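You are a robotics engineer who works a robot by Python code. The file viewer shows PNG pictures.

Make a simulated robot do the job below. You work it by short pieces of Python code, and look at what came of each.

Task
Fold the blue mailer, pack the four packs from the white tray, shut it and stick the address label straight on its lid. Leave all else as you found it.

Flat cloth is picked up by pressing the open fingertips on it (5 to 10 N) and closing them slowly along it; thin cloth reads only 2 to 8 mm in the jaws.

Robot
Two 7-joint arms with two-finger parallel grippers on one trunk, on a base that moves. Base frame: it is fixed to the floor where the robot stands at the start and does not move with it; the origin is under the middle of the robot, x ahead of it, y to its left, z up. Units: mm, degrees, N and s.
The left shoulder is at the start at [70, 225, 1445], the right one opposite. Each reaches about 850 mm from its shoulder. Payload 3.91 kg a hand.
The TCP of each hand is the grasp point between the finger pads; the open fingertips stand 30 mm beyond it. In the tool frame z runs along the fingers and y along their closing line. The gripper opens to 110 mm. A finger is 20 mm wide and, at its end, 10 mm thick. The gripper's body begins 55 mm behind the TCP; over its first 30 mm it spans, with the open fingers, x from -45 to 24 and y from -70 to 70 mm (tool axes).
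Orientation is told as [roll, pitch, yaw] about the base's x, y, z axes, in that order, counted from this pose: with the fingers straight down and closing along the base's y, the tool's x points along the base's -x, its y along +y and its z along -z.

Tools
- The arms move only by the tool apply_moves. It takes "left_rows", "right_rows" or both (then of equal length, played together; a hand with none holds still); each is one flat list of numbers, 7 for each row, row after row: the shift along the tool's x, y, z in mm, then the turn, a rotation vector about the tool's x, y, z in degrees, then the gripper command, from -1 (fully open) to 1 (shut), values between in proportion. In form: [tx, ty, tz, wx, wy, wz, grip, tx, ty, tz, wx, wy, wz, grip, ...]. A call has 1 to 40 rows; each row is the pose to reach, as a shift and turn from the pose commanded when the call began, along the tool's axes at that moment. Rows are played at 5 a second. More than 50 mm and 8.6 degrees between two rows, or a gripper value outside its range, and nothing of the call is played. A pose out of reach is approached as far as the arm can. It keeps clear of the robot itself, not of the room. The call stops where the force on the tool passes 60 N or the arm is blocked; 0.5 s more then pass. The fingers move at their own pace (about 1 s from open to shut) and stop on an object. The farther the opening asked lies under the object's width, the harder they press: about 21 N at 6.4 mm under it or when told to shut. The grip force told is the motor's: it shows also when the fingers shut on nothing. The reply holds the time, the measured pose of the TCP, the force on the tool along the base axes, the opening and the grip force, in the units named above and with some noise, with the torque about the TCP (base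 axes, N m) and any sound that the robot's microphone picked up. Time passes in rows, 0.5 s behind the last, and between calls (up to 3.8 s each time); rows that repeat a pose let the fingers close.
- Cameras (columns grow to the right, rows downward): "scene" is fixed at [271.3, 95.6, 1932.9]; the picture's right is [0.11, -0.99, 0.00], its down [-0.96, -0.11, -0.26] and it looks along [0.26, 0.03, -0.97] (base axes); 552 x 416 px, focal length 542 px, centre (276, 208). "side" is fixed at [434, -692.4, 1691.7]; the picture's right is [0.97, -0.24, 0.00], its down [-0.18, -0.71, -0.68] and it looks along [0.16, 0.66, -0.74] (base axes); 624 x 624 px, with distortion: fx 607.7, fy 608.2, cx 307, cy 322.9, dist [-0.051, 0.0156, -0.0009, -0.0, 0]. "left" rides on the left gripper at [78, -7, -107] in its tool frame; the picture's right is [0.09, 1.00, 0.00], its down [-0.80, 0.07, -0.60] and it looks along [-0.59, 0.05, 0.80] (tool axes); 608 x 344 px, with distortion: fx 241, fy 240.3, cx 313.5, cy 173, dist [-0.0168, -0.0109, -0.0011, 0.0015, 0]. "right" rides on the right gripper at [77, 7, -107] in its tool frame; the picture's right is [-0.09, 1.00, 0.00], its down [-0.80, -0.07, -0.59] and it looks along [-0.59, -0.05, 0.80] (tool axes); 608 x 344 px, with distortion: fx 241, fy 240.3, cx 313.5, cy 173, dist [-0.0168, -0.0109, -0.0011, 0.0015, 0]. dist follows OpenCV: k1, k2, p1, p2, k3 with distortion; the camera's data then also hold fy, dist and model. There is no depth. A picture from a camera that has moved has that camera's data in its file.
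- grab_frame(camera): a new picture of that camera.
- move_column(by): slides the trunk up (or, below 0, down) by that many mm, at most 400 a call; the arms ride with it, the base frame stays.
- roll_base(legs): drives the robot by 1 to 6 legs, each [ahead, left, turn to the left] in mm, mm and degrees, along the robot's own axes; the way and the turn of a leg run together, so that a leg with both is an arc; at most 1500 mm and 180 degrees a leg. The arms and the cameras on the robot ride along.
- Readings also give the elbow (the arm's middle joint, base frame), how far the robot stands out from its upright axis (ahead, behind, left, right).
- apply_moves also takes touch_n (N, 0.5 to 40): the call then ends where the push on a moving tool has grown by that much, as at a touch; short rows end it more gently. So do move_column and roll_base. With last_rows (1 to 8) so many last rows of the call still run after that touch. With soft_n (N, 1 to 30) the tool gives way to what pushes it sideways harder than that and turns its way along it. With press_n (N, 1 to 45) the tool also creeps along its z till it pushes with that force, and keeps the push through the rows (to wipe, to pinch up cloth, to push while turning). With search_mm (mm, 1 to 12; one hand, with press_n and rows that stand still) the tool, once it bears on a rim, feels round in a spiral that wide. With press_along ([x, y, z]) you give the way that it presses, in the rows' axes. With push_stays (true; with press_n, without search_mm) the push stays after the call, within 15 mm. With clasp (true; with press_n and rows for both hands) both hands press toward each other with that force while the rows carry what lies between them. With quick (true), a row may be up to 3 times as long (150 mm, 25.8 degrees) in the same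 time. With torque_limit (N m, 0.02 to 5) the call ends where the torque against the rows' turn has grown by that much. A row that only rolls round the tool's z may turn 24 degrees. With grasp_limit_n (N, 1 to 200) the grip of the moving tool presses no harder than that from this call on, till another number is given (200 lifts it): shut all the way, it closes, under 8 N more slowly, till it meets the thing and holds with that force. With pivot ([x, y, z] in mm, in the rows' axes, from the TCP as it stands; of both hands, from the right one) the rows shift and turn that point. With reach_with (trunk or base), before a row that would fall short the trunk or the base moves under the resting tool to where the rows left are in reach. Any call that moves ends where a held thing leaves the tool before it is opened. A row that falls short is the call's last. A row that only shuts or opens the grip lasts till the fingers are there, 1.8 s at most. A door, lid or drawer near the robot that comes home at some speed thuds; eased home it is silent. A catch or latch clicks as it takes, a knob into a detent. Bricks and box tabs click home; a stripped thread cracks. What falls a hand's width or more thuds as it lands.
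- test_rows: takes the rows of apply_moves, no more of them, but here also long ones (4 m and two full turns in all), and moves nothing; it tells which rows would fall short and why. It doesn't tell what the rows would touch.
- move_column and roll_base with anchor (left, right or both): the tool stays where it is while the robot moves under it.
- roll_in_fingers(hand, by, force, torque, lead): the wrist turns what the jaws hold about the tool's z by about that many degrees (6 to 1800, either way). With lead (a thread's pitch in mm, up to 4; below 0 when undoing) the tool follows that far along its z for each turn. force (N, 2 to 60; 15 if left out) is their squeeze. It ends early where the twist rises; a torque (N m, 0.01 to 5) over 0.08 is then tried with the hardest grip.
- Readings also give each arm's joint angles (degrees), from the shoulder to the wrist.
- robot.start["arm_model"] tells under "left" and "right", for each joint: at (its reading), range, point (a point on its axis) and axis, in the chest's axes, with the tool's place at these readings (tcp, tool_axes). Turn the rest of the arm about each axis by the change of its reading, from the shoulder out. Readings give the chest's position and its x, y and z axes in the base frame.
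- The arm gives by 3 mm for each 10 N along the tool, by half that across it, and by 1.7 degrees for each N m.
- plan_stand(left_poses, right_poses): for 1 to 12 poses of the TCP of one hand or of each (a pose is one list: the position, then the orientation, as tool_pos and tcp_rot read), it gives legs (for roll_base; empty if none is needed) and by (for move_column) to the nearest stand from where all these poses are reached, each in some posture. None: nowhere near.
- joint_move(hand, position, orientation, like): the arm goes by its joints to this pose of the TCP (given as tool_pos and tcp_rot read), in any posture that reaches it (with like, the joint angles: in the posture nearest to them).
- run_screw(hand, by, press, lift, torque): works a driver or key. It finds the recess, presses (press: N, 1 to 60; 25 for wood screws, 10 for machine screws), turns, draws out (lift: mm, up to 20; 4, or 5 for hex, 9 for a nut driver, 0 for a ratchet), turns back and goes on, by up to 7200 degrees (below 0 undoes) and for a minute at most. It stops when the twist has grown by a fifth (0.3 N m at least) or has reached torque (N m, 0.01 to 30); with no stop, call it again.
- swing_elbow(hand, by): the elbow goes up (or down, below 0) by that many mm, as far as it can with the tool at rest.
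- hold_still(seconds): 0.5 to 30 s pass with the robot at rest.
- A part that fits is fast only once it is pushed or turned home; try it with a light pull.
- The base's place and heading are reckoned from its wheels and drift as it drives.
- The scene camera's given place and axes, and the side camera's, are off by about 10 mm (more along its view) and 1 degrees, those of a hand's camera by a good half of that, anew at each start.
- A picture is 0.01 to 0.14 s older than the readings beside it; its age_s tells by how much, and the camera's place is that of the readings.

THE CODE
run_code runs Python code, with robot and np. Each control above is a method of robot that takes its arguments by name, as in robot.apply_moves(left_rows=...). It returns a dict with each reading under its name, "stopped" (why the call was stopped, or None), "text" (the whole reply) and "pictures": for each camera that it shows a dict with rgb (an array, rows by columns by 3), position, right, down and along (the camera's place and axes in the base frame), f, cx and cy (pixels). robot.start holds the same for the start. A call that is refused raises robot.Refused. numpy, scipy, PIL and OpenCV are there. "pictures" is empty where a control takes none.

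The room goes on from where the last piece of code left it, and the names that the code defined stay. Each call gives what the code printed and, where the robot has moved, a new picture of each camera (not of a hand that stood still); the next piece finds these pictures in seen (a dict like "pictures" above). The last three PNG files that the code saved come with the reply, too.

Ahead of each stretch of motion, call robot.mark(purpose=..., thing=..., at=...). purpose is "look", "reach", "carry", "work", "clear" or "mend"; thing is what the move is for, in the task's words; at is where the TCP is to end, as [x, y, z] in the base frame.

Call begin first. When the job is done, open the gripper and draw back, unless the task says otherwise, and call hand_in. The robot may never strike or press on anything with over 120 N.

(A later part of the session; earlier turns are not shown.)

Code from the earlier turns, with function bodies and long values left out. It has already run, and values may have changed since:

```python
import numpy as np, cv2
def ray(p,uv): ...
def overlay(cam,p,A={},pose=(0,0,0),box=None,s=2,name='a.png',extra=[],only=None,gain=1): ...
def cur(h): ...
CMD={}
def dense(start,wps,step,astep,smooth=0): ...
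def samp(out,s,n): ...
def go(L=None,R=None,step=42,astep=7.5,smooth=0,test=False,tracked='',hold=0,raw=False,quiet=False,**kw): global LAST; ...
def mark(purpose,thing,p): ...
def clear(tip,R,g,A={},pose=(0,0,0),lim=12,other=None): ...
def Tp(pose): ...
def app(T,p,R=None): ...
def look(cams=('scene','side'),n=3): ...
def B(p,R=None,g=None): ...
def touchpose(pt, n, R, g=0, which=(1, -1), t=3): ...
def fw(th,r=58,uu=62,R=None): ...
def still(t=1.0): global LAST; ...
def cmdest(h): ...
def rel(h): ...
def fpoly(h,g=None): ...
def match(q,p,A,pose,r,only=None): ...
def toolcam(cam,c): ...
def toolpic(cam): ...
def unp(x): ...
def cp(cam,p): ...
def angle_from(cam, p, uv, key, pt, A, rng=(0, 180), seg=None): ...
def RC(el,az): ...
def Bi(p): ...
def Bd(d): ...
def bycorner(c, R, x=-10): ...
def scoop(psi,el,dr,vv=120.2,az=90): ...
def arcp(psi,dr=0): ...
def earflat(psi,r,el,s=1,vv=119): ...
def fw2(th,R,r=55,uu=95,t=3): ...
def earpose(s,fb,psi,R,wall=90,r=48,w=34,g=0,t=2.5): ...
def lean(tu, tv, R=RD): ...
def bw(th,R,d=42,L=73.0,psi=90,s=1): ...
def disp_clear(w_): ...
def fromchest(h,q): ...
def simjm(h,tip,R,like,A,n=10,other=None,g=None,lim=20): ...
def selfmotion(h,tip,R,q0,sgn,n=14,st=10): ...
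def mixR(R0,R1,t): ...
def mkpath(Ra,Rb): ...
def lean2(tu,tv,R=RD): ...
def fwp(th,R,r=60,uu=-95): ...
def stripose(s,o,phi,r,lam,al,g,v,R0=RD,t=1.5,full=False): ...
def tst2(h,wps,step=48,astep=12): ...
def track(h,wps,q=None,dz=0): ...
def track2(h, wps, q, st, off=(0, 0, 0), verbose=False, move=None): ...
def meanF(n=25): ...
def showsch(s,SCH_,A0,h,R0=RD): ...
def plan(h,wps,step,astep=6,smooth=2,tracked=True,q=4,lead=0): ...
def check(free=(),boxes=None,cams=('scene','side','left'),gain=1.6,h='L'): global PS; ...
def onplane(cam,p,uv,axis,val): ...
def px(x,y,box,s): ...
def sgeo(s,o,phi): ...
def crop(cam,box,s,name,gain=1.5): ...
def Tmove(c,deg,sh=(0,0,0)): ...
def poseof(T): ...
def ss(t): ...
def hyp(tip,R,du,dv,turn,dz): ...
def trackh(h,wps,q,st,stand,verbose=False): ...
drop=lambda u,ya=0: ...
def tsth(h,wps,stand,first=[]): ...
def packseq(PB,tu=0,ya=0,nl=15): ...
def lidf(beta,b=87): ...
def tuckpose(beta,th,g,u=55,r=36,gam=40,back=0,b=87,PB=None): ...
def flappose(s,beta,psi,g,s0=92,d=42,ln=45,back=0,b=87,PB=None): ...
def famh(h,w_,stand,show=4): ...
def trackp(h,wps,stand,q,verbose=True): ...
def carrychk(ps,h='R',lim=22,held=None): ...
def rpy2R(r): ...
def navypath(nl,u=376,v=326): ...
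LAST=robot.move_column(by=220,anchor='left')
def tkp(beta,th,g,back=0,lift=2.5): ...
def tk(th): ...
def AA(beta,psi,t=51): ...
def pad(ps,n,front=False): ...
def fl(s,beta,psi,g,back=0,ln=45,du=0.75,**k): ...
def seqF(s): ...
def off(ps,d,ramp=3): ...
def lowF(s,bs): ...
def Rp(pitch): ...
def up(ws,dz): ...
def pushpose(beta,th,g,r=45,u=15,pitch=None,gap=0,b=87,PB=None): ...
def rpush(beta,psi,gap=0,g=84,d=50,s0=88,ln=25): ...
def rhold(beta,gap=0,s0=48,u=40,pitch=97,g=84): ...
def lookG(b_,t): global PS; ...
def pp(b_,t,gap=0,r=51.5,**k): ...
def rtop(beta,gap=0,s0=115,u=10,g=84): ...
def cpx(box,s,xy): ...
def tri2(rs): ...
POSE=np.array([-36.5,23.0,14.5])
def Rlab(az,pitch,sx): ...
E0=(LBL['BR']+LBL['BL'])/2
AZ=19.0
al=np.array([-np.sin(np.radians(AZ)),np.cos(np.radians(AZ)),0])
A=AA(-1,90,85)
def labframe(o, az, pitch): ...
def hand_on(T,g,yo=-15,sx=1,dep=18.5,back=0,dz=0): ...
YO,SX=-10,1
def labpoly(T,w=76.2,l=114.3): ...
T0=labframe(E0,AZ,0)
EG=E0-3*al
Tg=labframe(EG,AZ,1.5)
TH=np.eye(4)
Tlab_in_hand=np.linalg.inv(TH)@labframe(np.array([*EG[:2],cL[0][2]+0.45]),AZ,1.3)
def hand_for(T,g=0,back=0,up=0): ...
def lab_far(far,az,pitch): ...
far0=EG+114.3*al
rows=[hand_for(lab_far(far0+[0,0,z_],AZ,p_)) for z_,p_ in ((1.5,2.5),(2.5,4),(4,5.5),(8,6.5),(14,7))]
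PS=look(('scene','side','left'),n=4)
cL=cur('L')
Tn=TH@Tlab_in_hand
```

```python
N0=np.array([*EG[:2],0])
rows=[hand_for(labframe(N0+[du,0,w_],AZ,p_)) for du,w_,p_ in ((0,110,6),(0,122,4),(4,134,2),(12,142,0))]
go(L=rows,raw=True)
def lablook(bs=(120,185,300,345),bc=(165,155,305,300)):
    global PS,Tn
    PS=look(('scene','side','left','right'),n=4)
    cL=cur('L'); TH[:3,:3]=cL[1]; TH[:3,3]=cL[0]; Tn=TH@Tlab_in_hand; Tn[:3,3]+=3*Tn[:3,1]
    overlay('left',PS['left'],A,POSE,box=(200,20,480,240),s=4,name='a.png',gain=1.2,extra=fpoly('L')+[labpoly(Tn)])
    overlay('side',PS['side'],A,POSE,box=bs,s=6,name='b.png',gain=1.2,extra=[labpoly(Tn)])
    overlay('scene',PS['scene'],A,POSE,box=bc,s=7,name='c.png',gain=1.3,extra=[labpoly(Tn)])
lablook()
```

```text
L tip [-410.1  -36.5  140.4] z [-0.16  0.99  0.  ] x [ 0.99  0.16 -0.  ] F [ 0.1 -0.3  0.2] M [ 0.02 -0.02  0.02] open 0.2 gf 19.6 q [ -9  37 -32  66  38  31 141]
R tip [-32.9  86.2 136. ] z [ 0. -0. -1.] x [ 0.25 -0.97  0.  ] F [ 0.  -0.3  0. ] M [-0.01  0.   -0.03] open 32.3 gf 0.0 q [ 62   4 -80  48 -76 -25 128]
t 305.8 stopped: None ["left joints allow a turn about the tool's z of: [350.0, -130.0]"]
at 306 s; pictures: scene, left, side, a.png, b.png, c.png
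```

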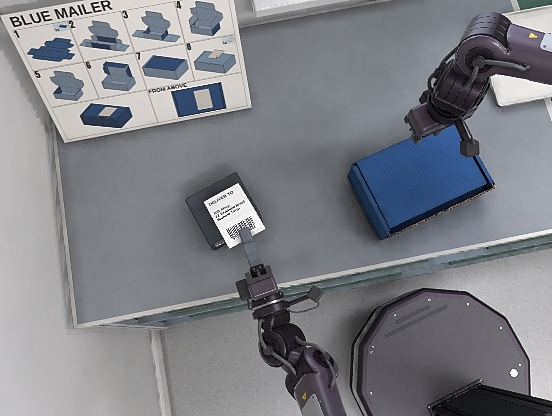

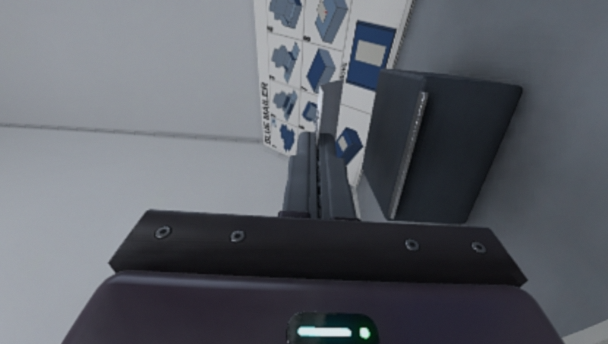

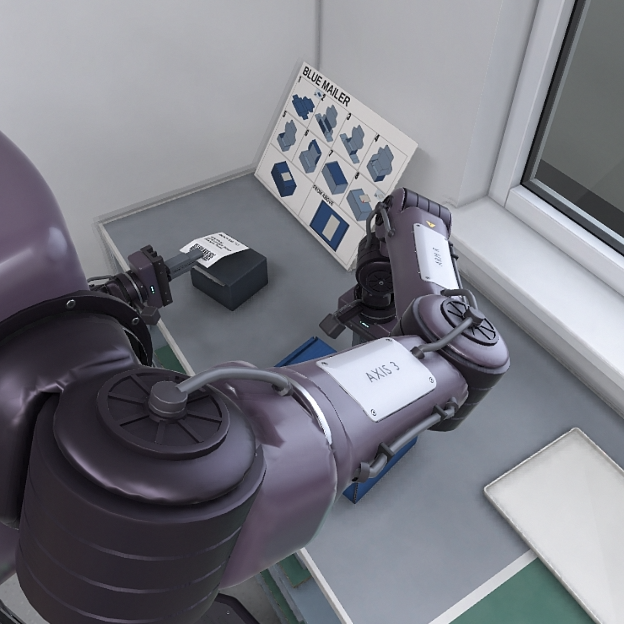

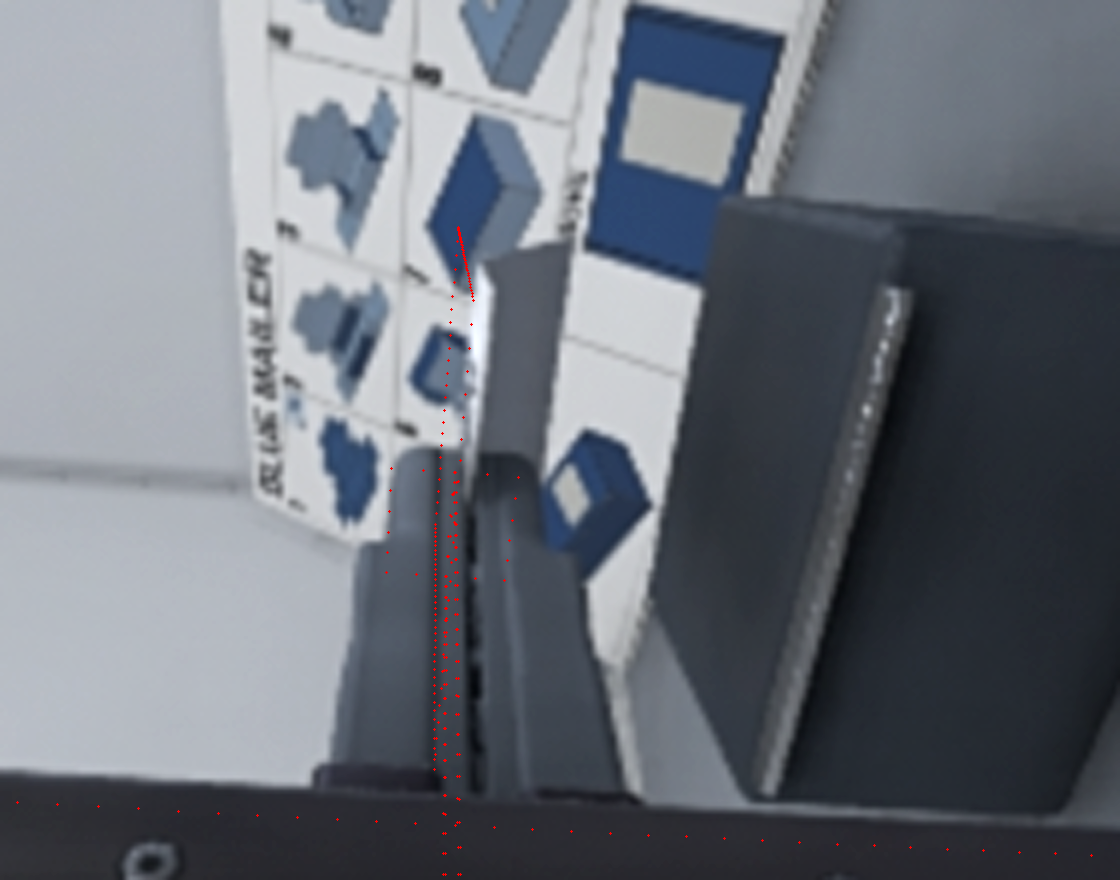

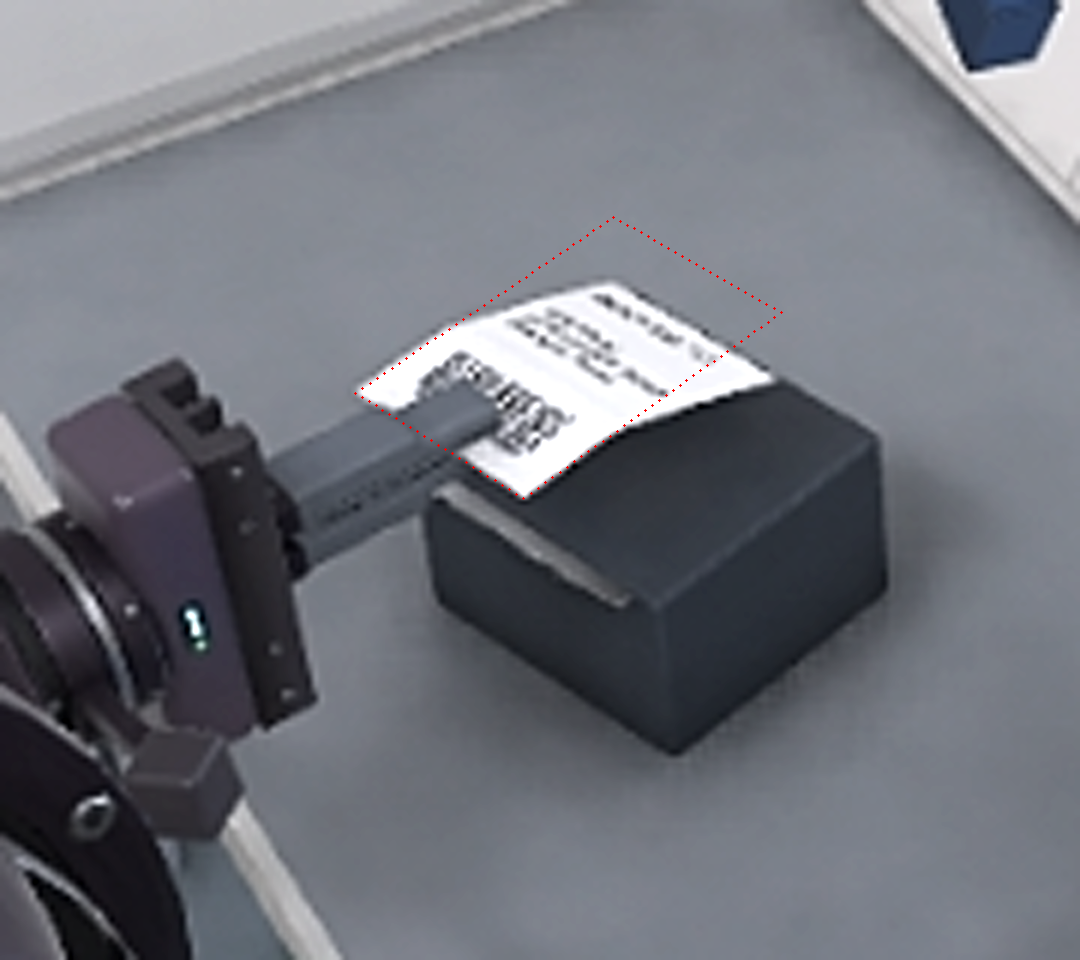

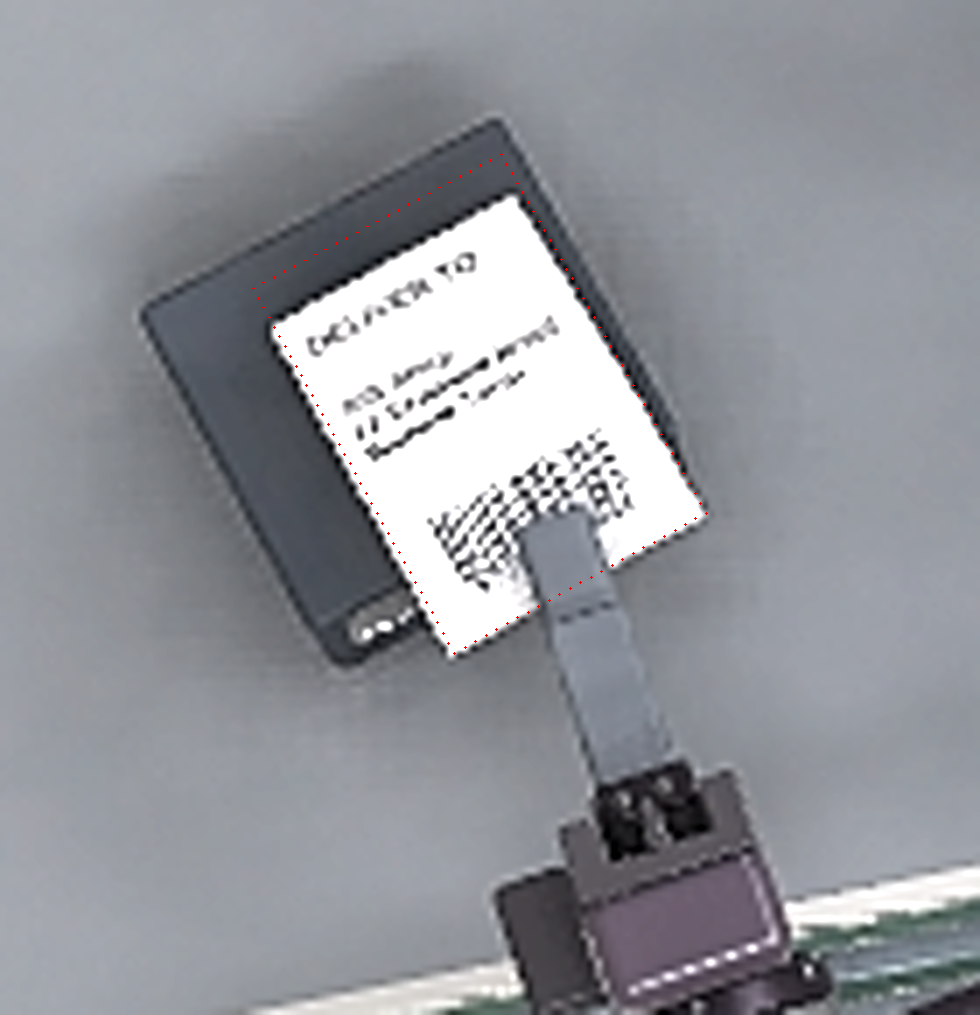

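```python
for k,(a,b_) in {'FL':((270,325),(615,281)),'FR':((518,192),(778,380)),'NL':((452,657),(357,393)),'NR':((708,515),(525,498))}.items():
    X,e=tri2([ray(cp('scene',PS['scene']),cpx((165,155),7,a)),ray(cp('side',PS['side']),cpx((120,185),6,b_))]); print(k,np.round(app(np.linalg.inv(Tn),X),1),e)
POSE=np.array([-37.3,24.3,14.7])
def labpose(u,v,w,pitch,daz=0,g=0,**k):   # near edge in the box's frame (as the fixed cameras see it)
    T=labframe(B([u,v,w]),POSE[2]+daz,pitch); T[:3,3]-=3*T[:3,1]; return hand_for(T,g,**k)
wL=[labpose(-230,-50,142,0,1.5),labpose(-60,-52,134,0),labpose(20.5,-52,119,0)]
d=dense((*cur('L'),0),wL,32,6,2); psL=[(p,R,0) for p,R,g in samp(*d,int(np.ceil(d[1][-1])))]
psL=psL[:-1]+[(psL[-2][0]*0.35+psL[-1][0]*0.65,psL[-1][1],0),psL[-1]]
print([clear(*a,A,POSE,lim=22,other=(*cur('R'),32)) for a in psL[6:]])
go(L=psL,raw=True,test=True)
go(L=psL,raw=True)
PS=look(('scene','side','left','right'),n=5)
cL=cur('L'); TH[:3,:3]=cL[1]; TH[:3,3]=cL[0]; Tn=TH@Tlab_in_hand; Tn[:3,3]+=3*Tn[:3,1]
overlay('left',PS['left'],A,POSE,box=(200,0,520,240),s=3.6,name='a.png',gain=1.4,extra=fpoly('L'))
crop('right',(80,0,560,200),2.4,'b.png',1.2)
crop('scene',(335,105,525,255),6,'c.png',1.3)
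```

```text
FL [-38.6 111.  -25.7] [0.6, 0.6]
FR [ 38.9 109.8 -25.1] [0.1, 0.1]
NL [-38.7   0.2  -1. ] [0.8, 0.8]
NR [38.5 -0.4  0.3] [0.5, 0.5]
[{'hands': 149.0}, {'hands': 129.0}, {'hands': 114.0}, {'hands': 102.0}, {'hands': 91.0}, {'hands': 85.0}, {'hands': 84.0}, {'hands': 84.0}]
rows 14 every row is in reach
L tip [ -8.4  -6.2 118.9] z [-0.08  1.    0.  ] x [ 1.    0.08 -0.  ] F [ 0.1 -0.  -1.2] M [ 0.04 -0.02  0.01] open 0.2 gf 19.7 q [ -8  -1 -53  58  50  30 112]
R tip [-32.8  84.9 133.6] z [ 0. -0. -1.] x [ 0.25 -0.97  0.  ] F [ 0.1  0.7 -0.5] M [-0.01  0.01 -0.01] open 32.3 gf 0.0 q [ 62   4 -80  47 -76 -25 128]
t 309.6 stopped: None ["left joints allow a turn about the tool's z of: [310.0, -80.0]"]
at 310 s; pictures: scene, left, side, a.png, b.png, c.png
```

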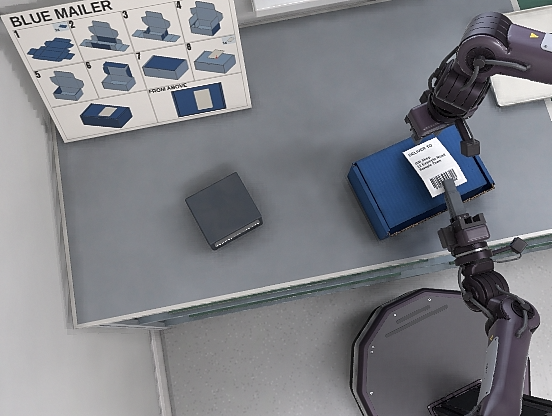

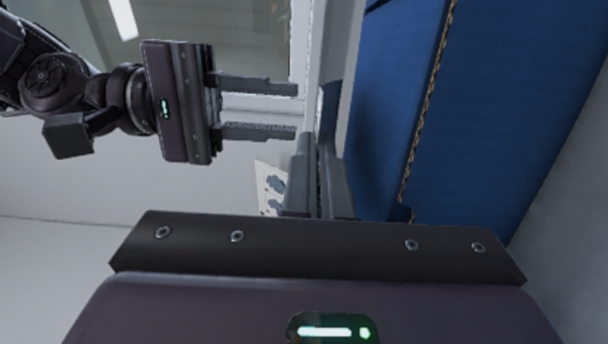

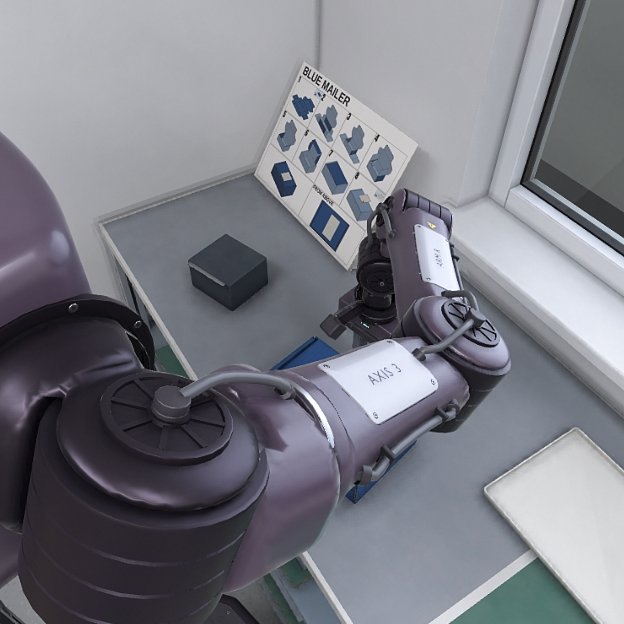

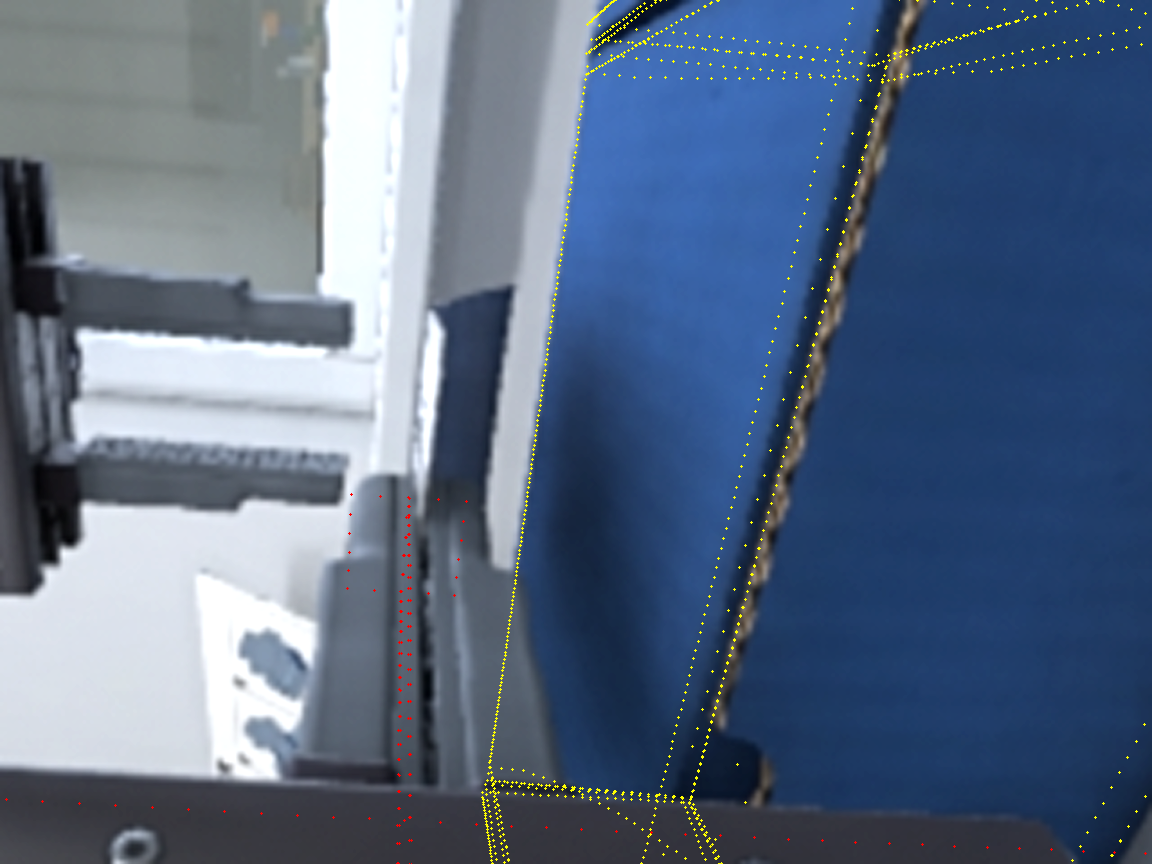

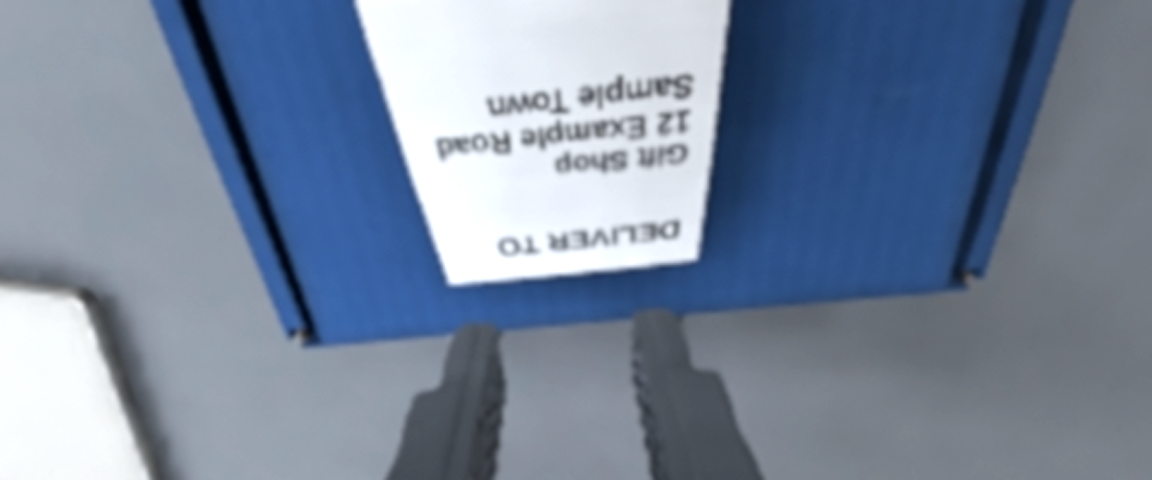

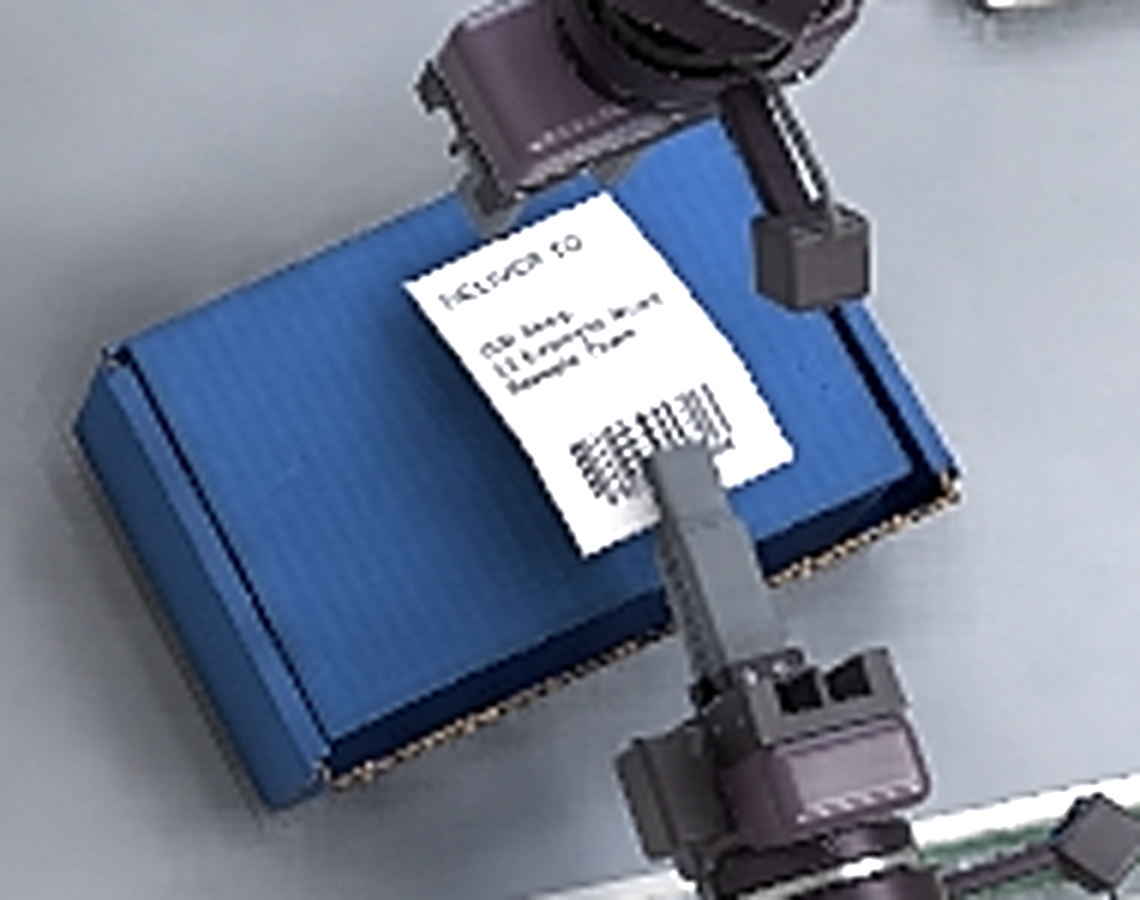

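```python
from scipy.ndimage import map_coordinates
def edgeline(cam,box,s,a,b_,w,rad=2.5,t0=0.08,t1=0.92,chan=None,n=30,wb=None):
    im=PS[cam]['rgb'].astype(float); g=im.sum(2) if chan is None else chan(im)
    a=np.array(cpx(box,s,a)); b_=np.array(cpx(box,s,b_)); d=(b_-a)/np.linalg.norm(b_-a); nn=np.array([-d[1],d[0]]); out=[]
    for t in np.linspace(t0,t1,n):
        c=a+t*(b_-a); k=np.arange(-rad,rad+1e-6,0.1)
        pr_=sum(map_coordinates(g,[c[1]+k*nn[1]+j*d[1],c[0]+k*nn[0]+j*d[0]],order=3) for j in (-1,0,1))
        gr=np.abs(np.gradient(pr_)); gr=np.where(gr>0.5*gr.max(),gr,0); kk=(gr*k).sum()/gr.sum()
        out.append(onplane(cam,PS[cam],c+kk*nn,2,w if wb is None else w+t*(wb-w)))
    out=np.array(out); m=out.mean(0); v_=np.linalg.svd(out[:,:2]-m[:2])[2][0]
    if abs(v_[0])>abs(v_[1]): ang=np.degrees(np.arctan(v_[1]/v_[0]))
    else: ang=np.degrees(np.arctan(-v_[0]/v_[1]))
    return np.round(m,1),round(float(ang),2)
blue=lambda im: im[...,2]-im[...,0]
bR=(80,0); bS=(335,105)
print('R label far',edgeline('right',bR,2.4,(448,285),(698,260),93.5))
print('R hinge',edgeline('right',bR,2.4,(305,347),(965,290),78,chan=blue,t0=0.03,t1=0.2),edgeline('right',bR,2.4,(305,347),(965,290),78,chan=blue,t0=0.62,t1=0.97))
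print('R lid sides',edgeline('right',bR,2.4,(200,0),(314,333),76,wb=78,rad=2),edgeline('right',bR,2.4,(1027,0),(952,278),76,wb=78,rad=2))
print('R corners',[np.round(onplane('right',PS['right'],cpx(bR,2.4,p_),2,w_),1) for p_,w_ in (((448,285),93.5),((698,260),93.5),((304,347),78),((968,289),78))])
print('S label far',edgeline('scene',bS,6,(402,283),(606,190),93.5,rad=2))
print('S label near',edgeline('scene',bS,6,(585,558),(795,458),119,rad=2,t0=0.06,t1=0.28),edgeline('scene',bS,6,(585,558),(795,458),119,rad=2,t0=0.74,t1=0.94))
print('S lid front',edgeline('scene',bS,6,(335,738),(910,468),74,rad=2,t0=0.03,t1=0.52),edgeline('scene',bS,6,(335,738),(910,468),74,rad=2,t0=0.75,t1=0.97))
print('S hinge',edgeline('scene',bS,6,(125,345),(452,195),78,rad=2,chan=blue))
print('S corners',[np.round(onplane('scene',PS['scene'],cpx(bS,6,p_),2,w_),1) for p_,w_ in (((402,283),93.5),((606,190),93.5),((585,558),119),((795,458),119),((335,738),74),((910,468),74))])
```

```text
R label far (array([16.9, 53.9, 93.5]), 0.39)
R hinge (array([87.4, 78.6, 78. ]), 0.25) (array([-69.2,  78.7,  78. ]), -0.04)
R lid sides (array([108.8,  19.3,  77. ]), -0.59) (array([-107.8,   31.6,   77. ]), 0.21)
R corners [array([55.2, 53.9, 93.5]), array([-20.6,  53.4,  93.5]), array([115.9,  78.6,  78. ]), array([-115.7,   78.6,   78. ])]
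S label far (array([18.6, 56. , 93.5]), 0.14)
S label near (array([ -7.1, -54.7, 119. ]), -0.59) (array([ 44.6, -54.8, 119. ]), 0.8)
S lid front (array([-48.6, -69.5,  74. ]), -0.13) (array([ 79.3, -70.5,  74. ]), -1.15)
S hinge (array([-47.1,  81.7,  78. ]), -0.43)
S corners [array([-20.2,  56.8,  93.5]), array([57.6, 56.6, 93.5]), array([-20.3, -55.6, 119. ]), array([ 57. , -55.2, 119. ]), array([-107.9,  -69.5,   74. ]), array([110.3, -69.8,  74. ])]
at 310 s; pictures: none, as the robot has not moved
```

```python
way=[(22.5,-48.5,112,0),(23,-47.7,107,0),(23,-47.7,103.5,0.3),(23,-49.3,99,3),(23,-50,95.5,6),(23,-50,93.2,8)]
rowsL=[labpose(u_,v_,w_,p_,-0.4) for u_,v_,w_,p_ in way]
rowsR=[B([20,v_,w_],Rp(90),32) for v_,w_ in ((55,130),(51,124),(47,117),(44,110),(42,103),(41,96))]
print(clear(*rowsL[-1],A,POSE,lim=22,other=rowsR[-1]))
go(L=rowsL,R=rowsR,raw=True,test=True)
go(L=rowsL,R=rowsR,raw=True)
PS=look(('scene','side','left','right'),n=5)
crop('left',(200,0,520,240),3.6,'a.png',1.5)
crop('right',(60,0,600,220),2.2,'b.png',1.2)
crop('scene',(335,105,525,255),6,'c.png',1.3)
```

```text
{'fp-f': 4.0, 'fp-l': 3.3, 'fp-t': 5.1, 'fm-f': 20.0, 'fm-l': 15.8, 'fm-t': 21.1, 'hands': 63.0}
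rows 6 every row is in reach
L tip [-7.2 -2.4 90.9] z [-0.07  0.99 -0.13] x [1.   0.07 0.02] F [-0.2 -0.9 -0.2] M [ 0.01 -0.    0.04] open 0.2 gf 19.8 q [ -8   0 -53  60  46  22 111]
R tip [-28.5  68.3  98.8] z [-0. -0. -1.] x [ 0.26 -0.97  0.  ] F [ 0.2 -0.9  0.5] M [ 0.01  0.01 -0.01] open 32.3 gf 0.1 q [ 59   4 -82  47 -71 -26 126]
t 311.9 stopped: None ["left joints allow a turn about the tool's z of: [330.0, -80.0]", "right joints allow a turn about the tool's z of: [140.0, -340.0]"]
at 312 s; pictures: scene, right, left, side, a.png, b.png, c.png
```

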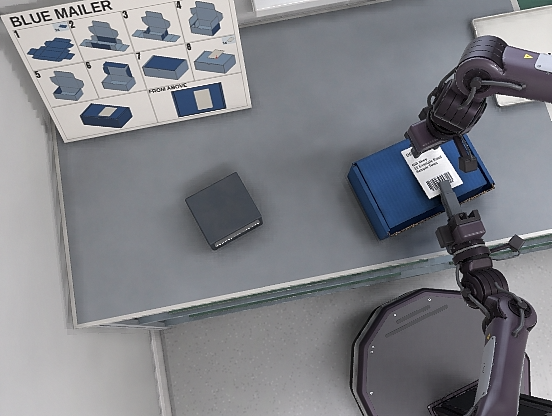

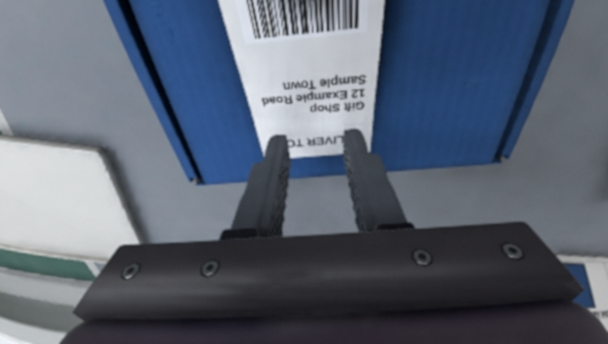

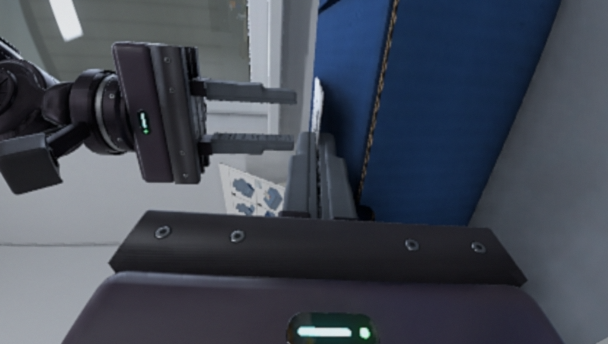

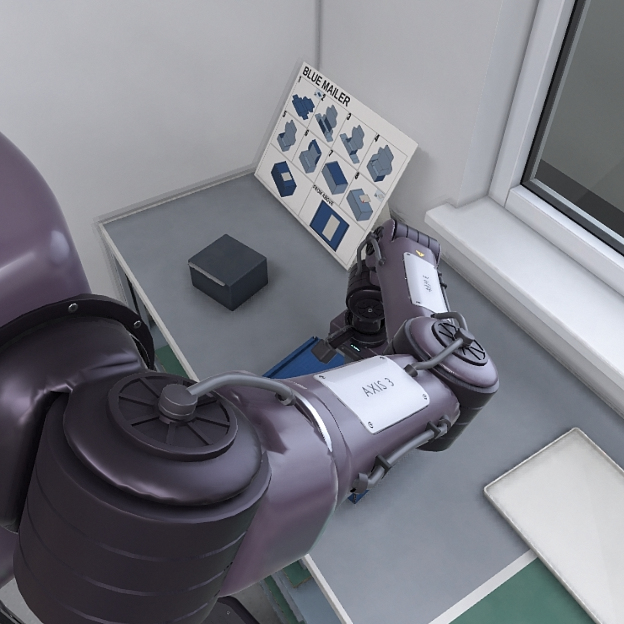

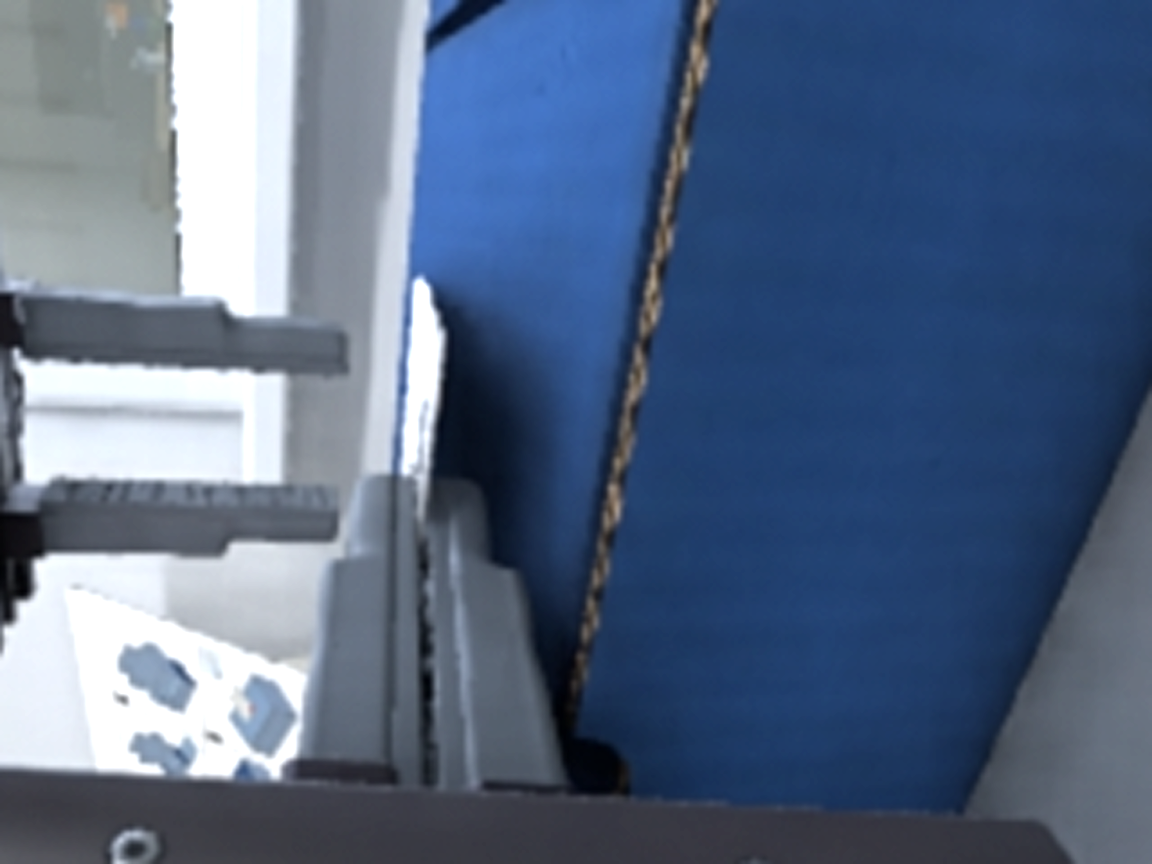

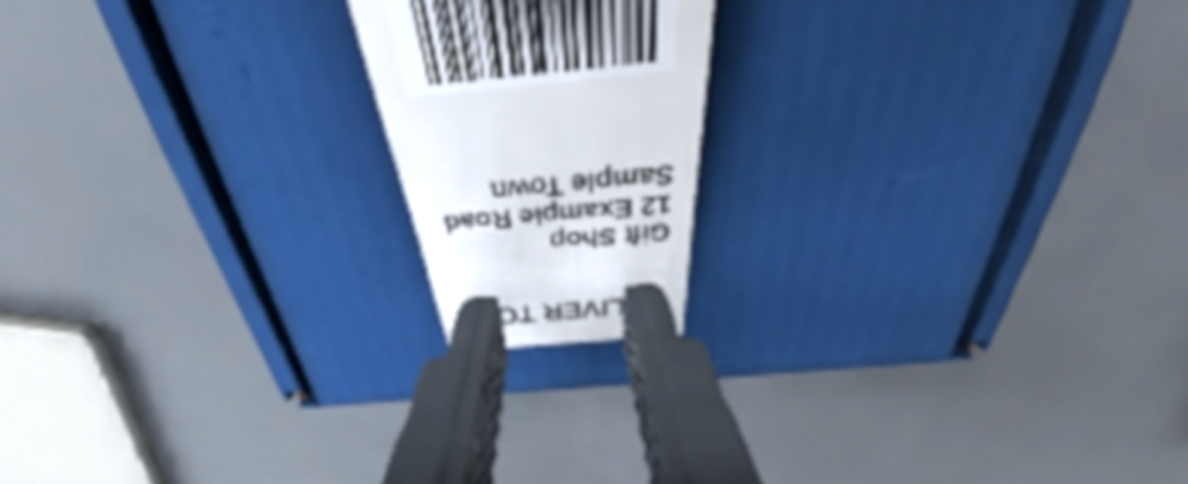

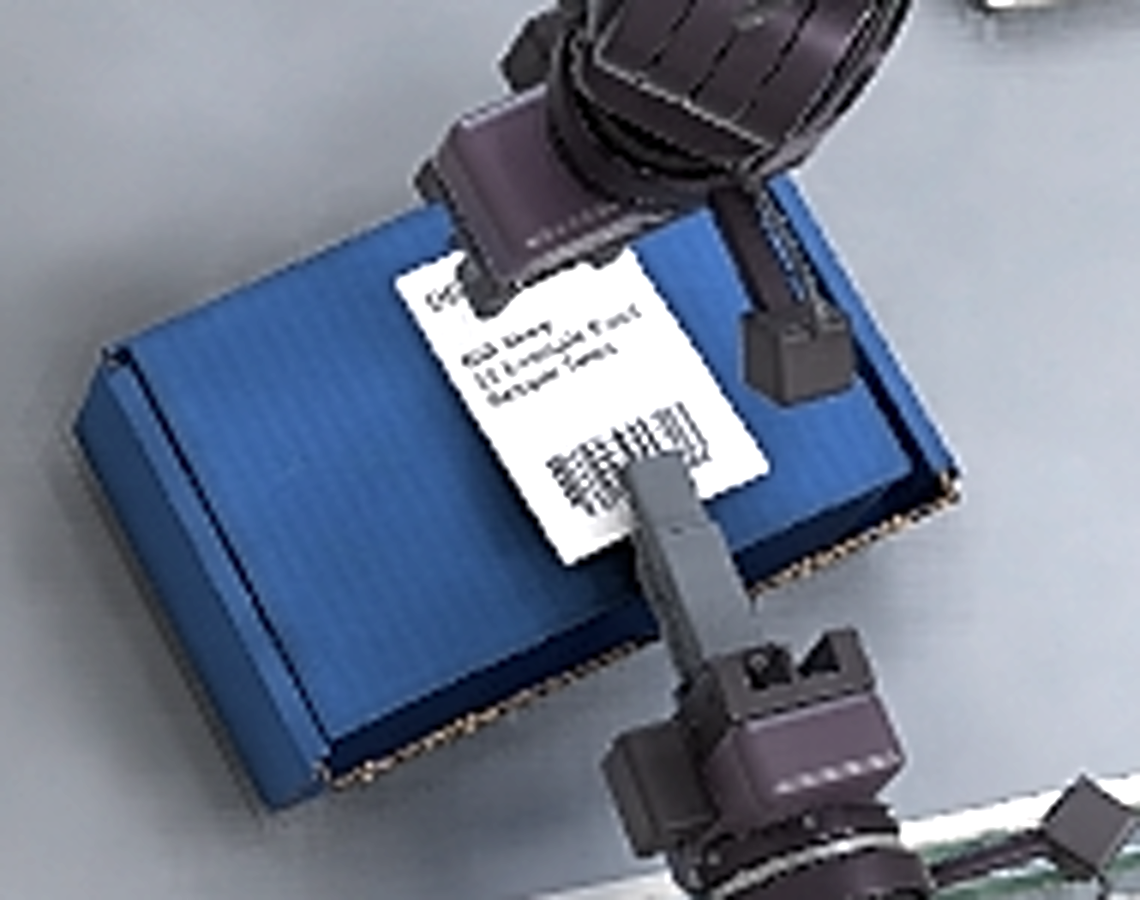

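```python
bR=(60,0)
print('R label sides',edgeline('right',bR,2.2,(408,225),(445,340),78.5,rad=2),edgeline('right',bR,2.2,(697,205),(686,330),78.5,rad=2))
print('R label far',edgeline('right',bR,2.2,(512,350),(620,341),78,rad=2))
print('R hinge',edgeline('right',bR,2.2,(302,406),(968,357),78,chan=blue,t0=0.02,t1=0.14),edgeline('right',bR,2.2,(302,406),(968,357),78,chan=blue,t0=0.66,t1=0.97))
print('S corners',[np.round(onplane('scene',PS['scene'],cpx(bS,6,p_),2,w_),1) for p_,w_ in (((394,278),78),((567,567),93.2),((771,470),93.2),((335,738),74),((910,468),74))])
```

```text
R label sides (array([57.9, 34.5, 78.5]), 2.41) (array([-19.7,  36.9,  78.5]), -1.67)
R label far (array([18.7, 60.1, 78. ]), -0.08)
R hinge (array([95.3, 78.5, 78. ]), 0.44) (array([-74.5,  78.3,  78. ]), -0.14)
S corners [array([-16.2,  62.9,  78. ]), array([-17.5, -53. ,  93.2]), array([ 59.4, -52.6,  93.2]), array([-107.9,  -69.5,   74. ]), array([110.3, -69.8,  74. ])]
at 312 s; pictures: none, as the robot has not moved
```

```python
mark('work','address label',B([20,42,77.5]))
go(R=[B([19.5,42,w_],Rp(90),32) for w_ in (90,84,81.5)],raw=True,quiet=True)
pr,Rr,_=CMD['R']
go(R=[(pr,Rr,32)]*5,raw=True,tracked='R',press_n=10)
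print(np.round(Bi(cur('R')[0]),1)); print(LAST['text'][-600:])
PS=look(('scene','side','left','right'),n=4)
crop('left',(200,0,520,240),3.6,'a.png',1.5)
crop('right',(60,0,600,220),2.2,'b.png',1.2)
crop('scene',(335,105,525,255),6,'c.png',1.3)
```

```text
L tip [-7.2 -2.1 90.9] z [-0.07  0.99 -0.13] x [1.   0.07 0.02] F [-1.4  1.4 -1.1] M [-0.03 -0.01 -0.07] open 0.2 gf 19.7 q [ -8   0 -53  60  46  22 111]
R tip [-28.8  72.6  78.3] z [ 0.    0.01 -1.  ] x [ 0.25 -0.97 -0.01] F [ 3.1 -1.9 11.2] M [-0.03  0.02  0.03] open 31.9 gf 0.1 q [ 58   2 -83  41 -67 -25 123]
t 314.1 stopped: None ['left_mean force: [1.67, 1.15, -0.46]', 'right_mean force: [-1.19, -2.5, 7.82]', "right joints allow a turn about the tool's z of: [140.0, -340.0]"]
[20.4 44.5 78.3]
rot: [-0.1, -0.3, 30.3]
right_force: [-1.0, -3.5, 11.2]
right_mean force: [-1.19, -2.5, 7.82]
right_wrist_torque: [0.01, 0.03, 0.03]
right_opening: 31.9
right_grip_force: 0.1
right_joint angles: [57.6, 1.9, -82.7, 41.2, -67.3, -25.2, 123.0]
right_elbow: [592.4, -416.8, 1276.2]
right joints allow a turn about the tool's z of: [140.0, -340.0]
trunk travel left (down, up): [-930.0, 10.0]
robot x, y, heading: [203.9, -403.4, 31.5]
stands out: [594.0, 265.0, 290.0, 288.0]
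chest position: [206.2, -400.5, 1434.3]
chest axes: [[0.8545, 0.5194, -0.002], [-0.5194, 0.8545, 0.0003], [0.0018, 0.0008, 1.0]]
at 314 s; pictures: scene, right, side, a.png, b.png, c.png
```

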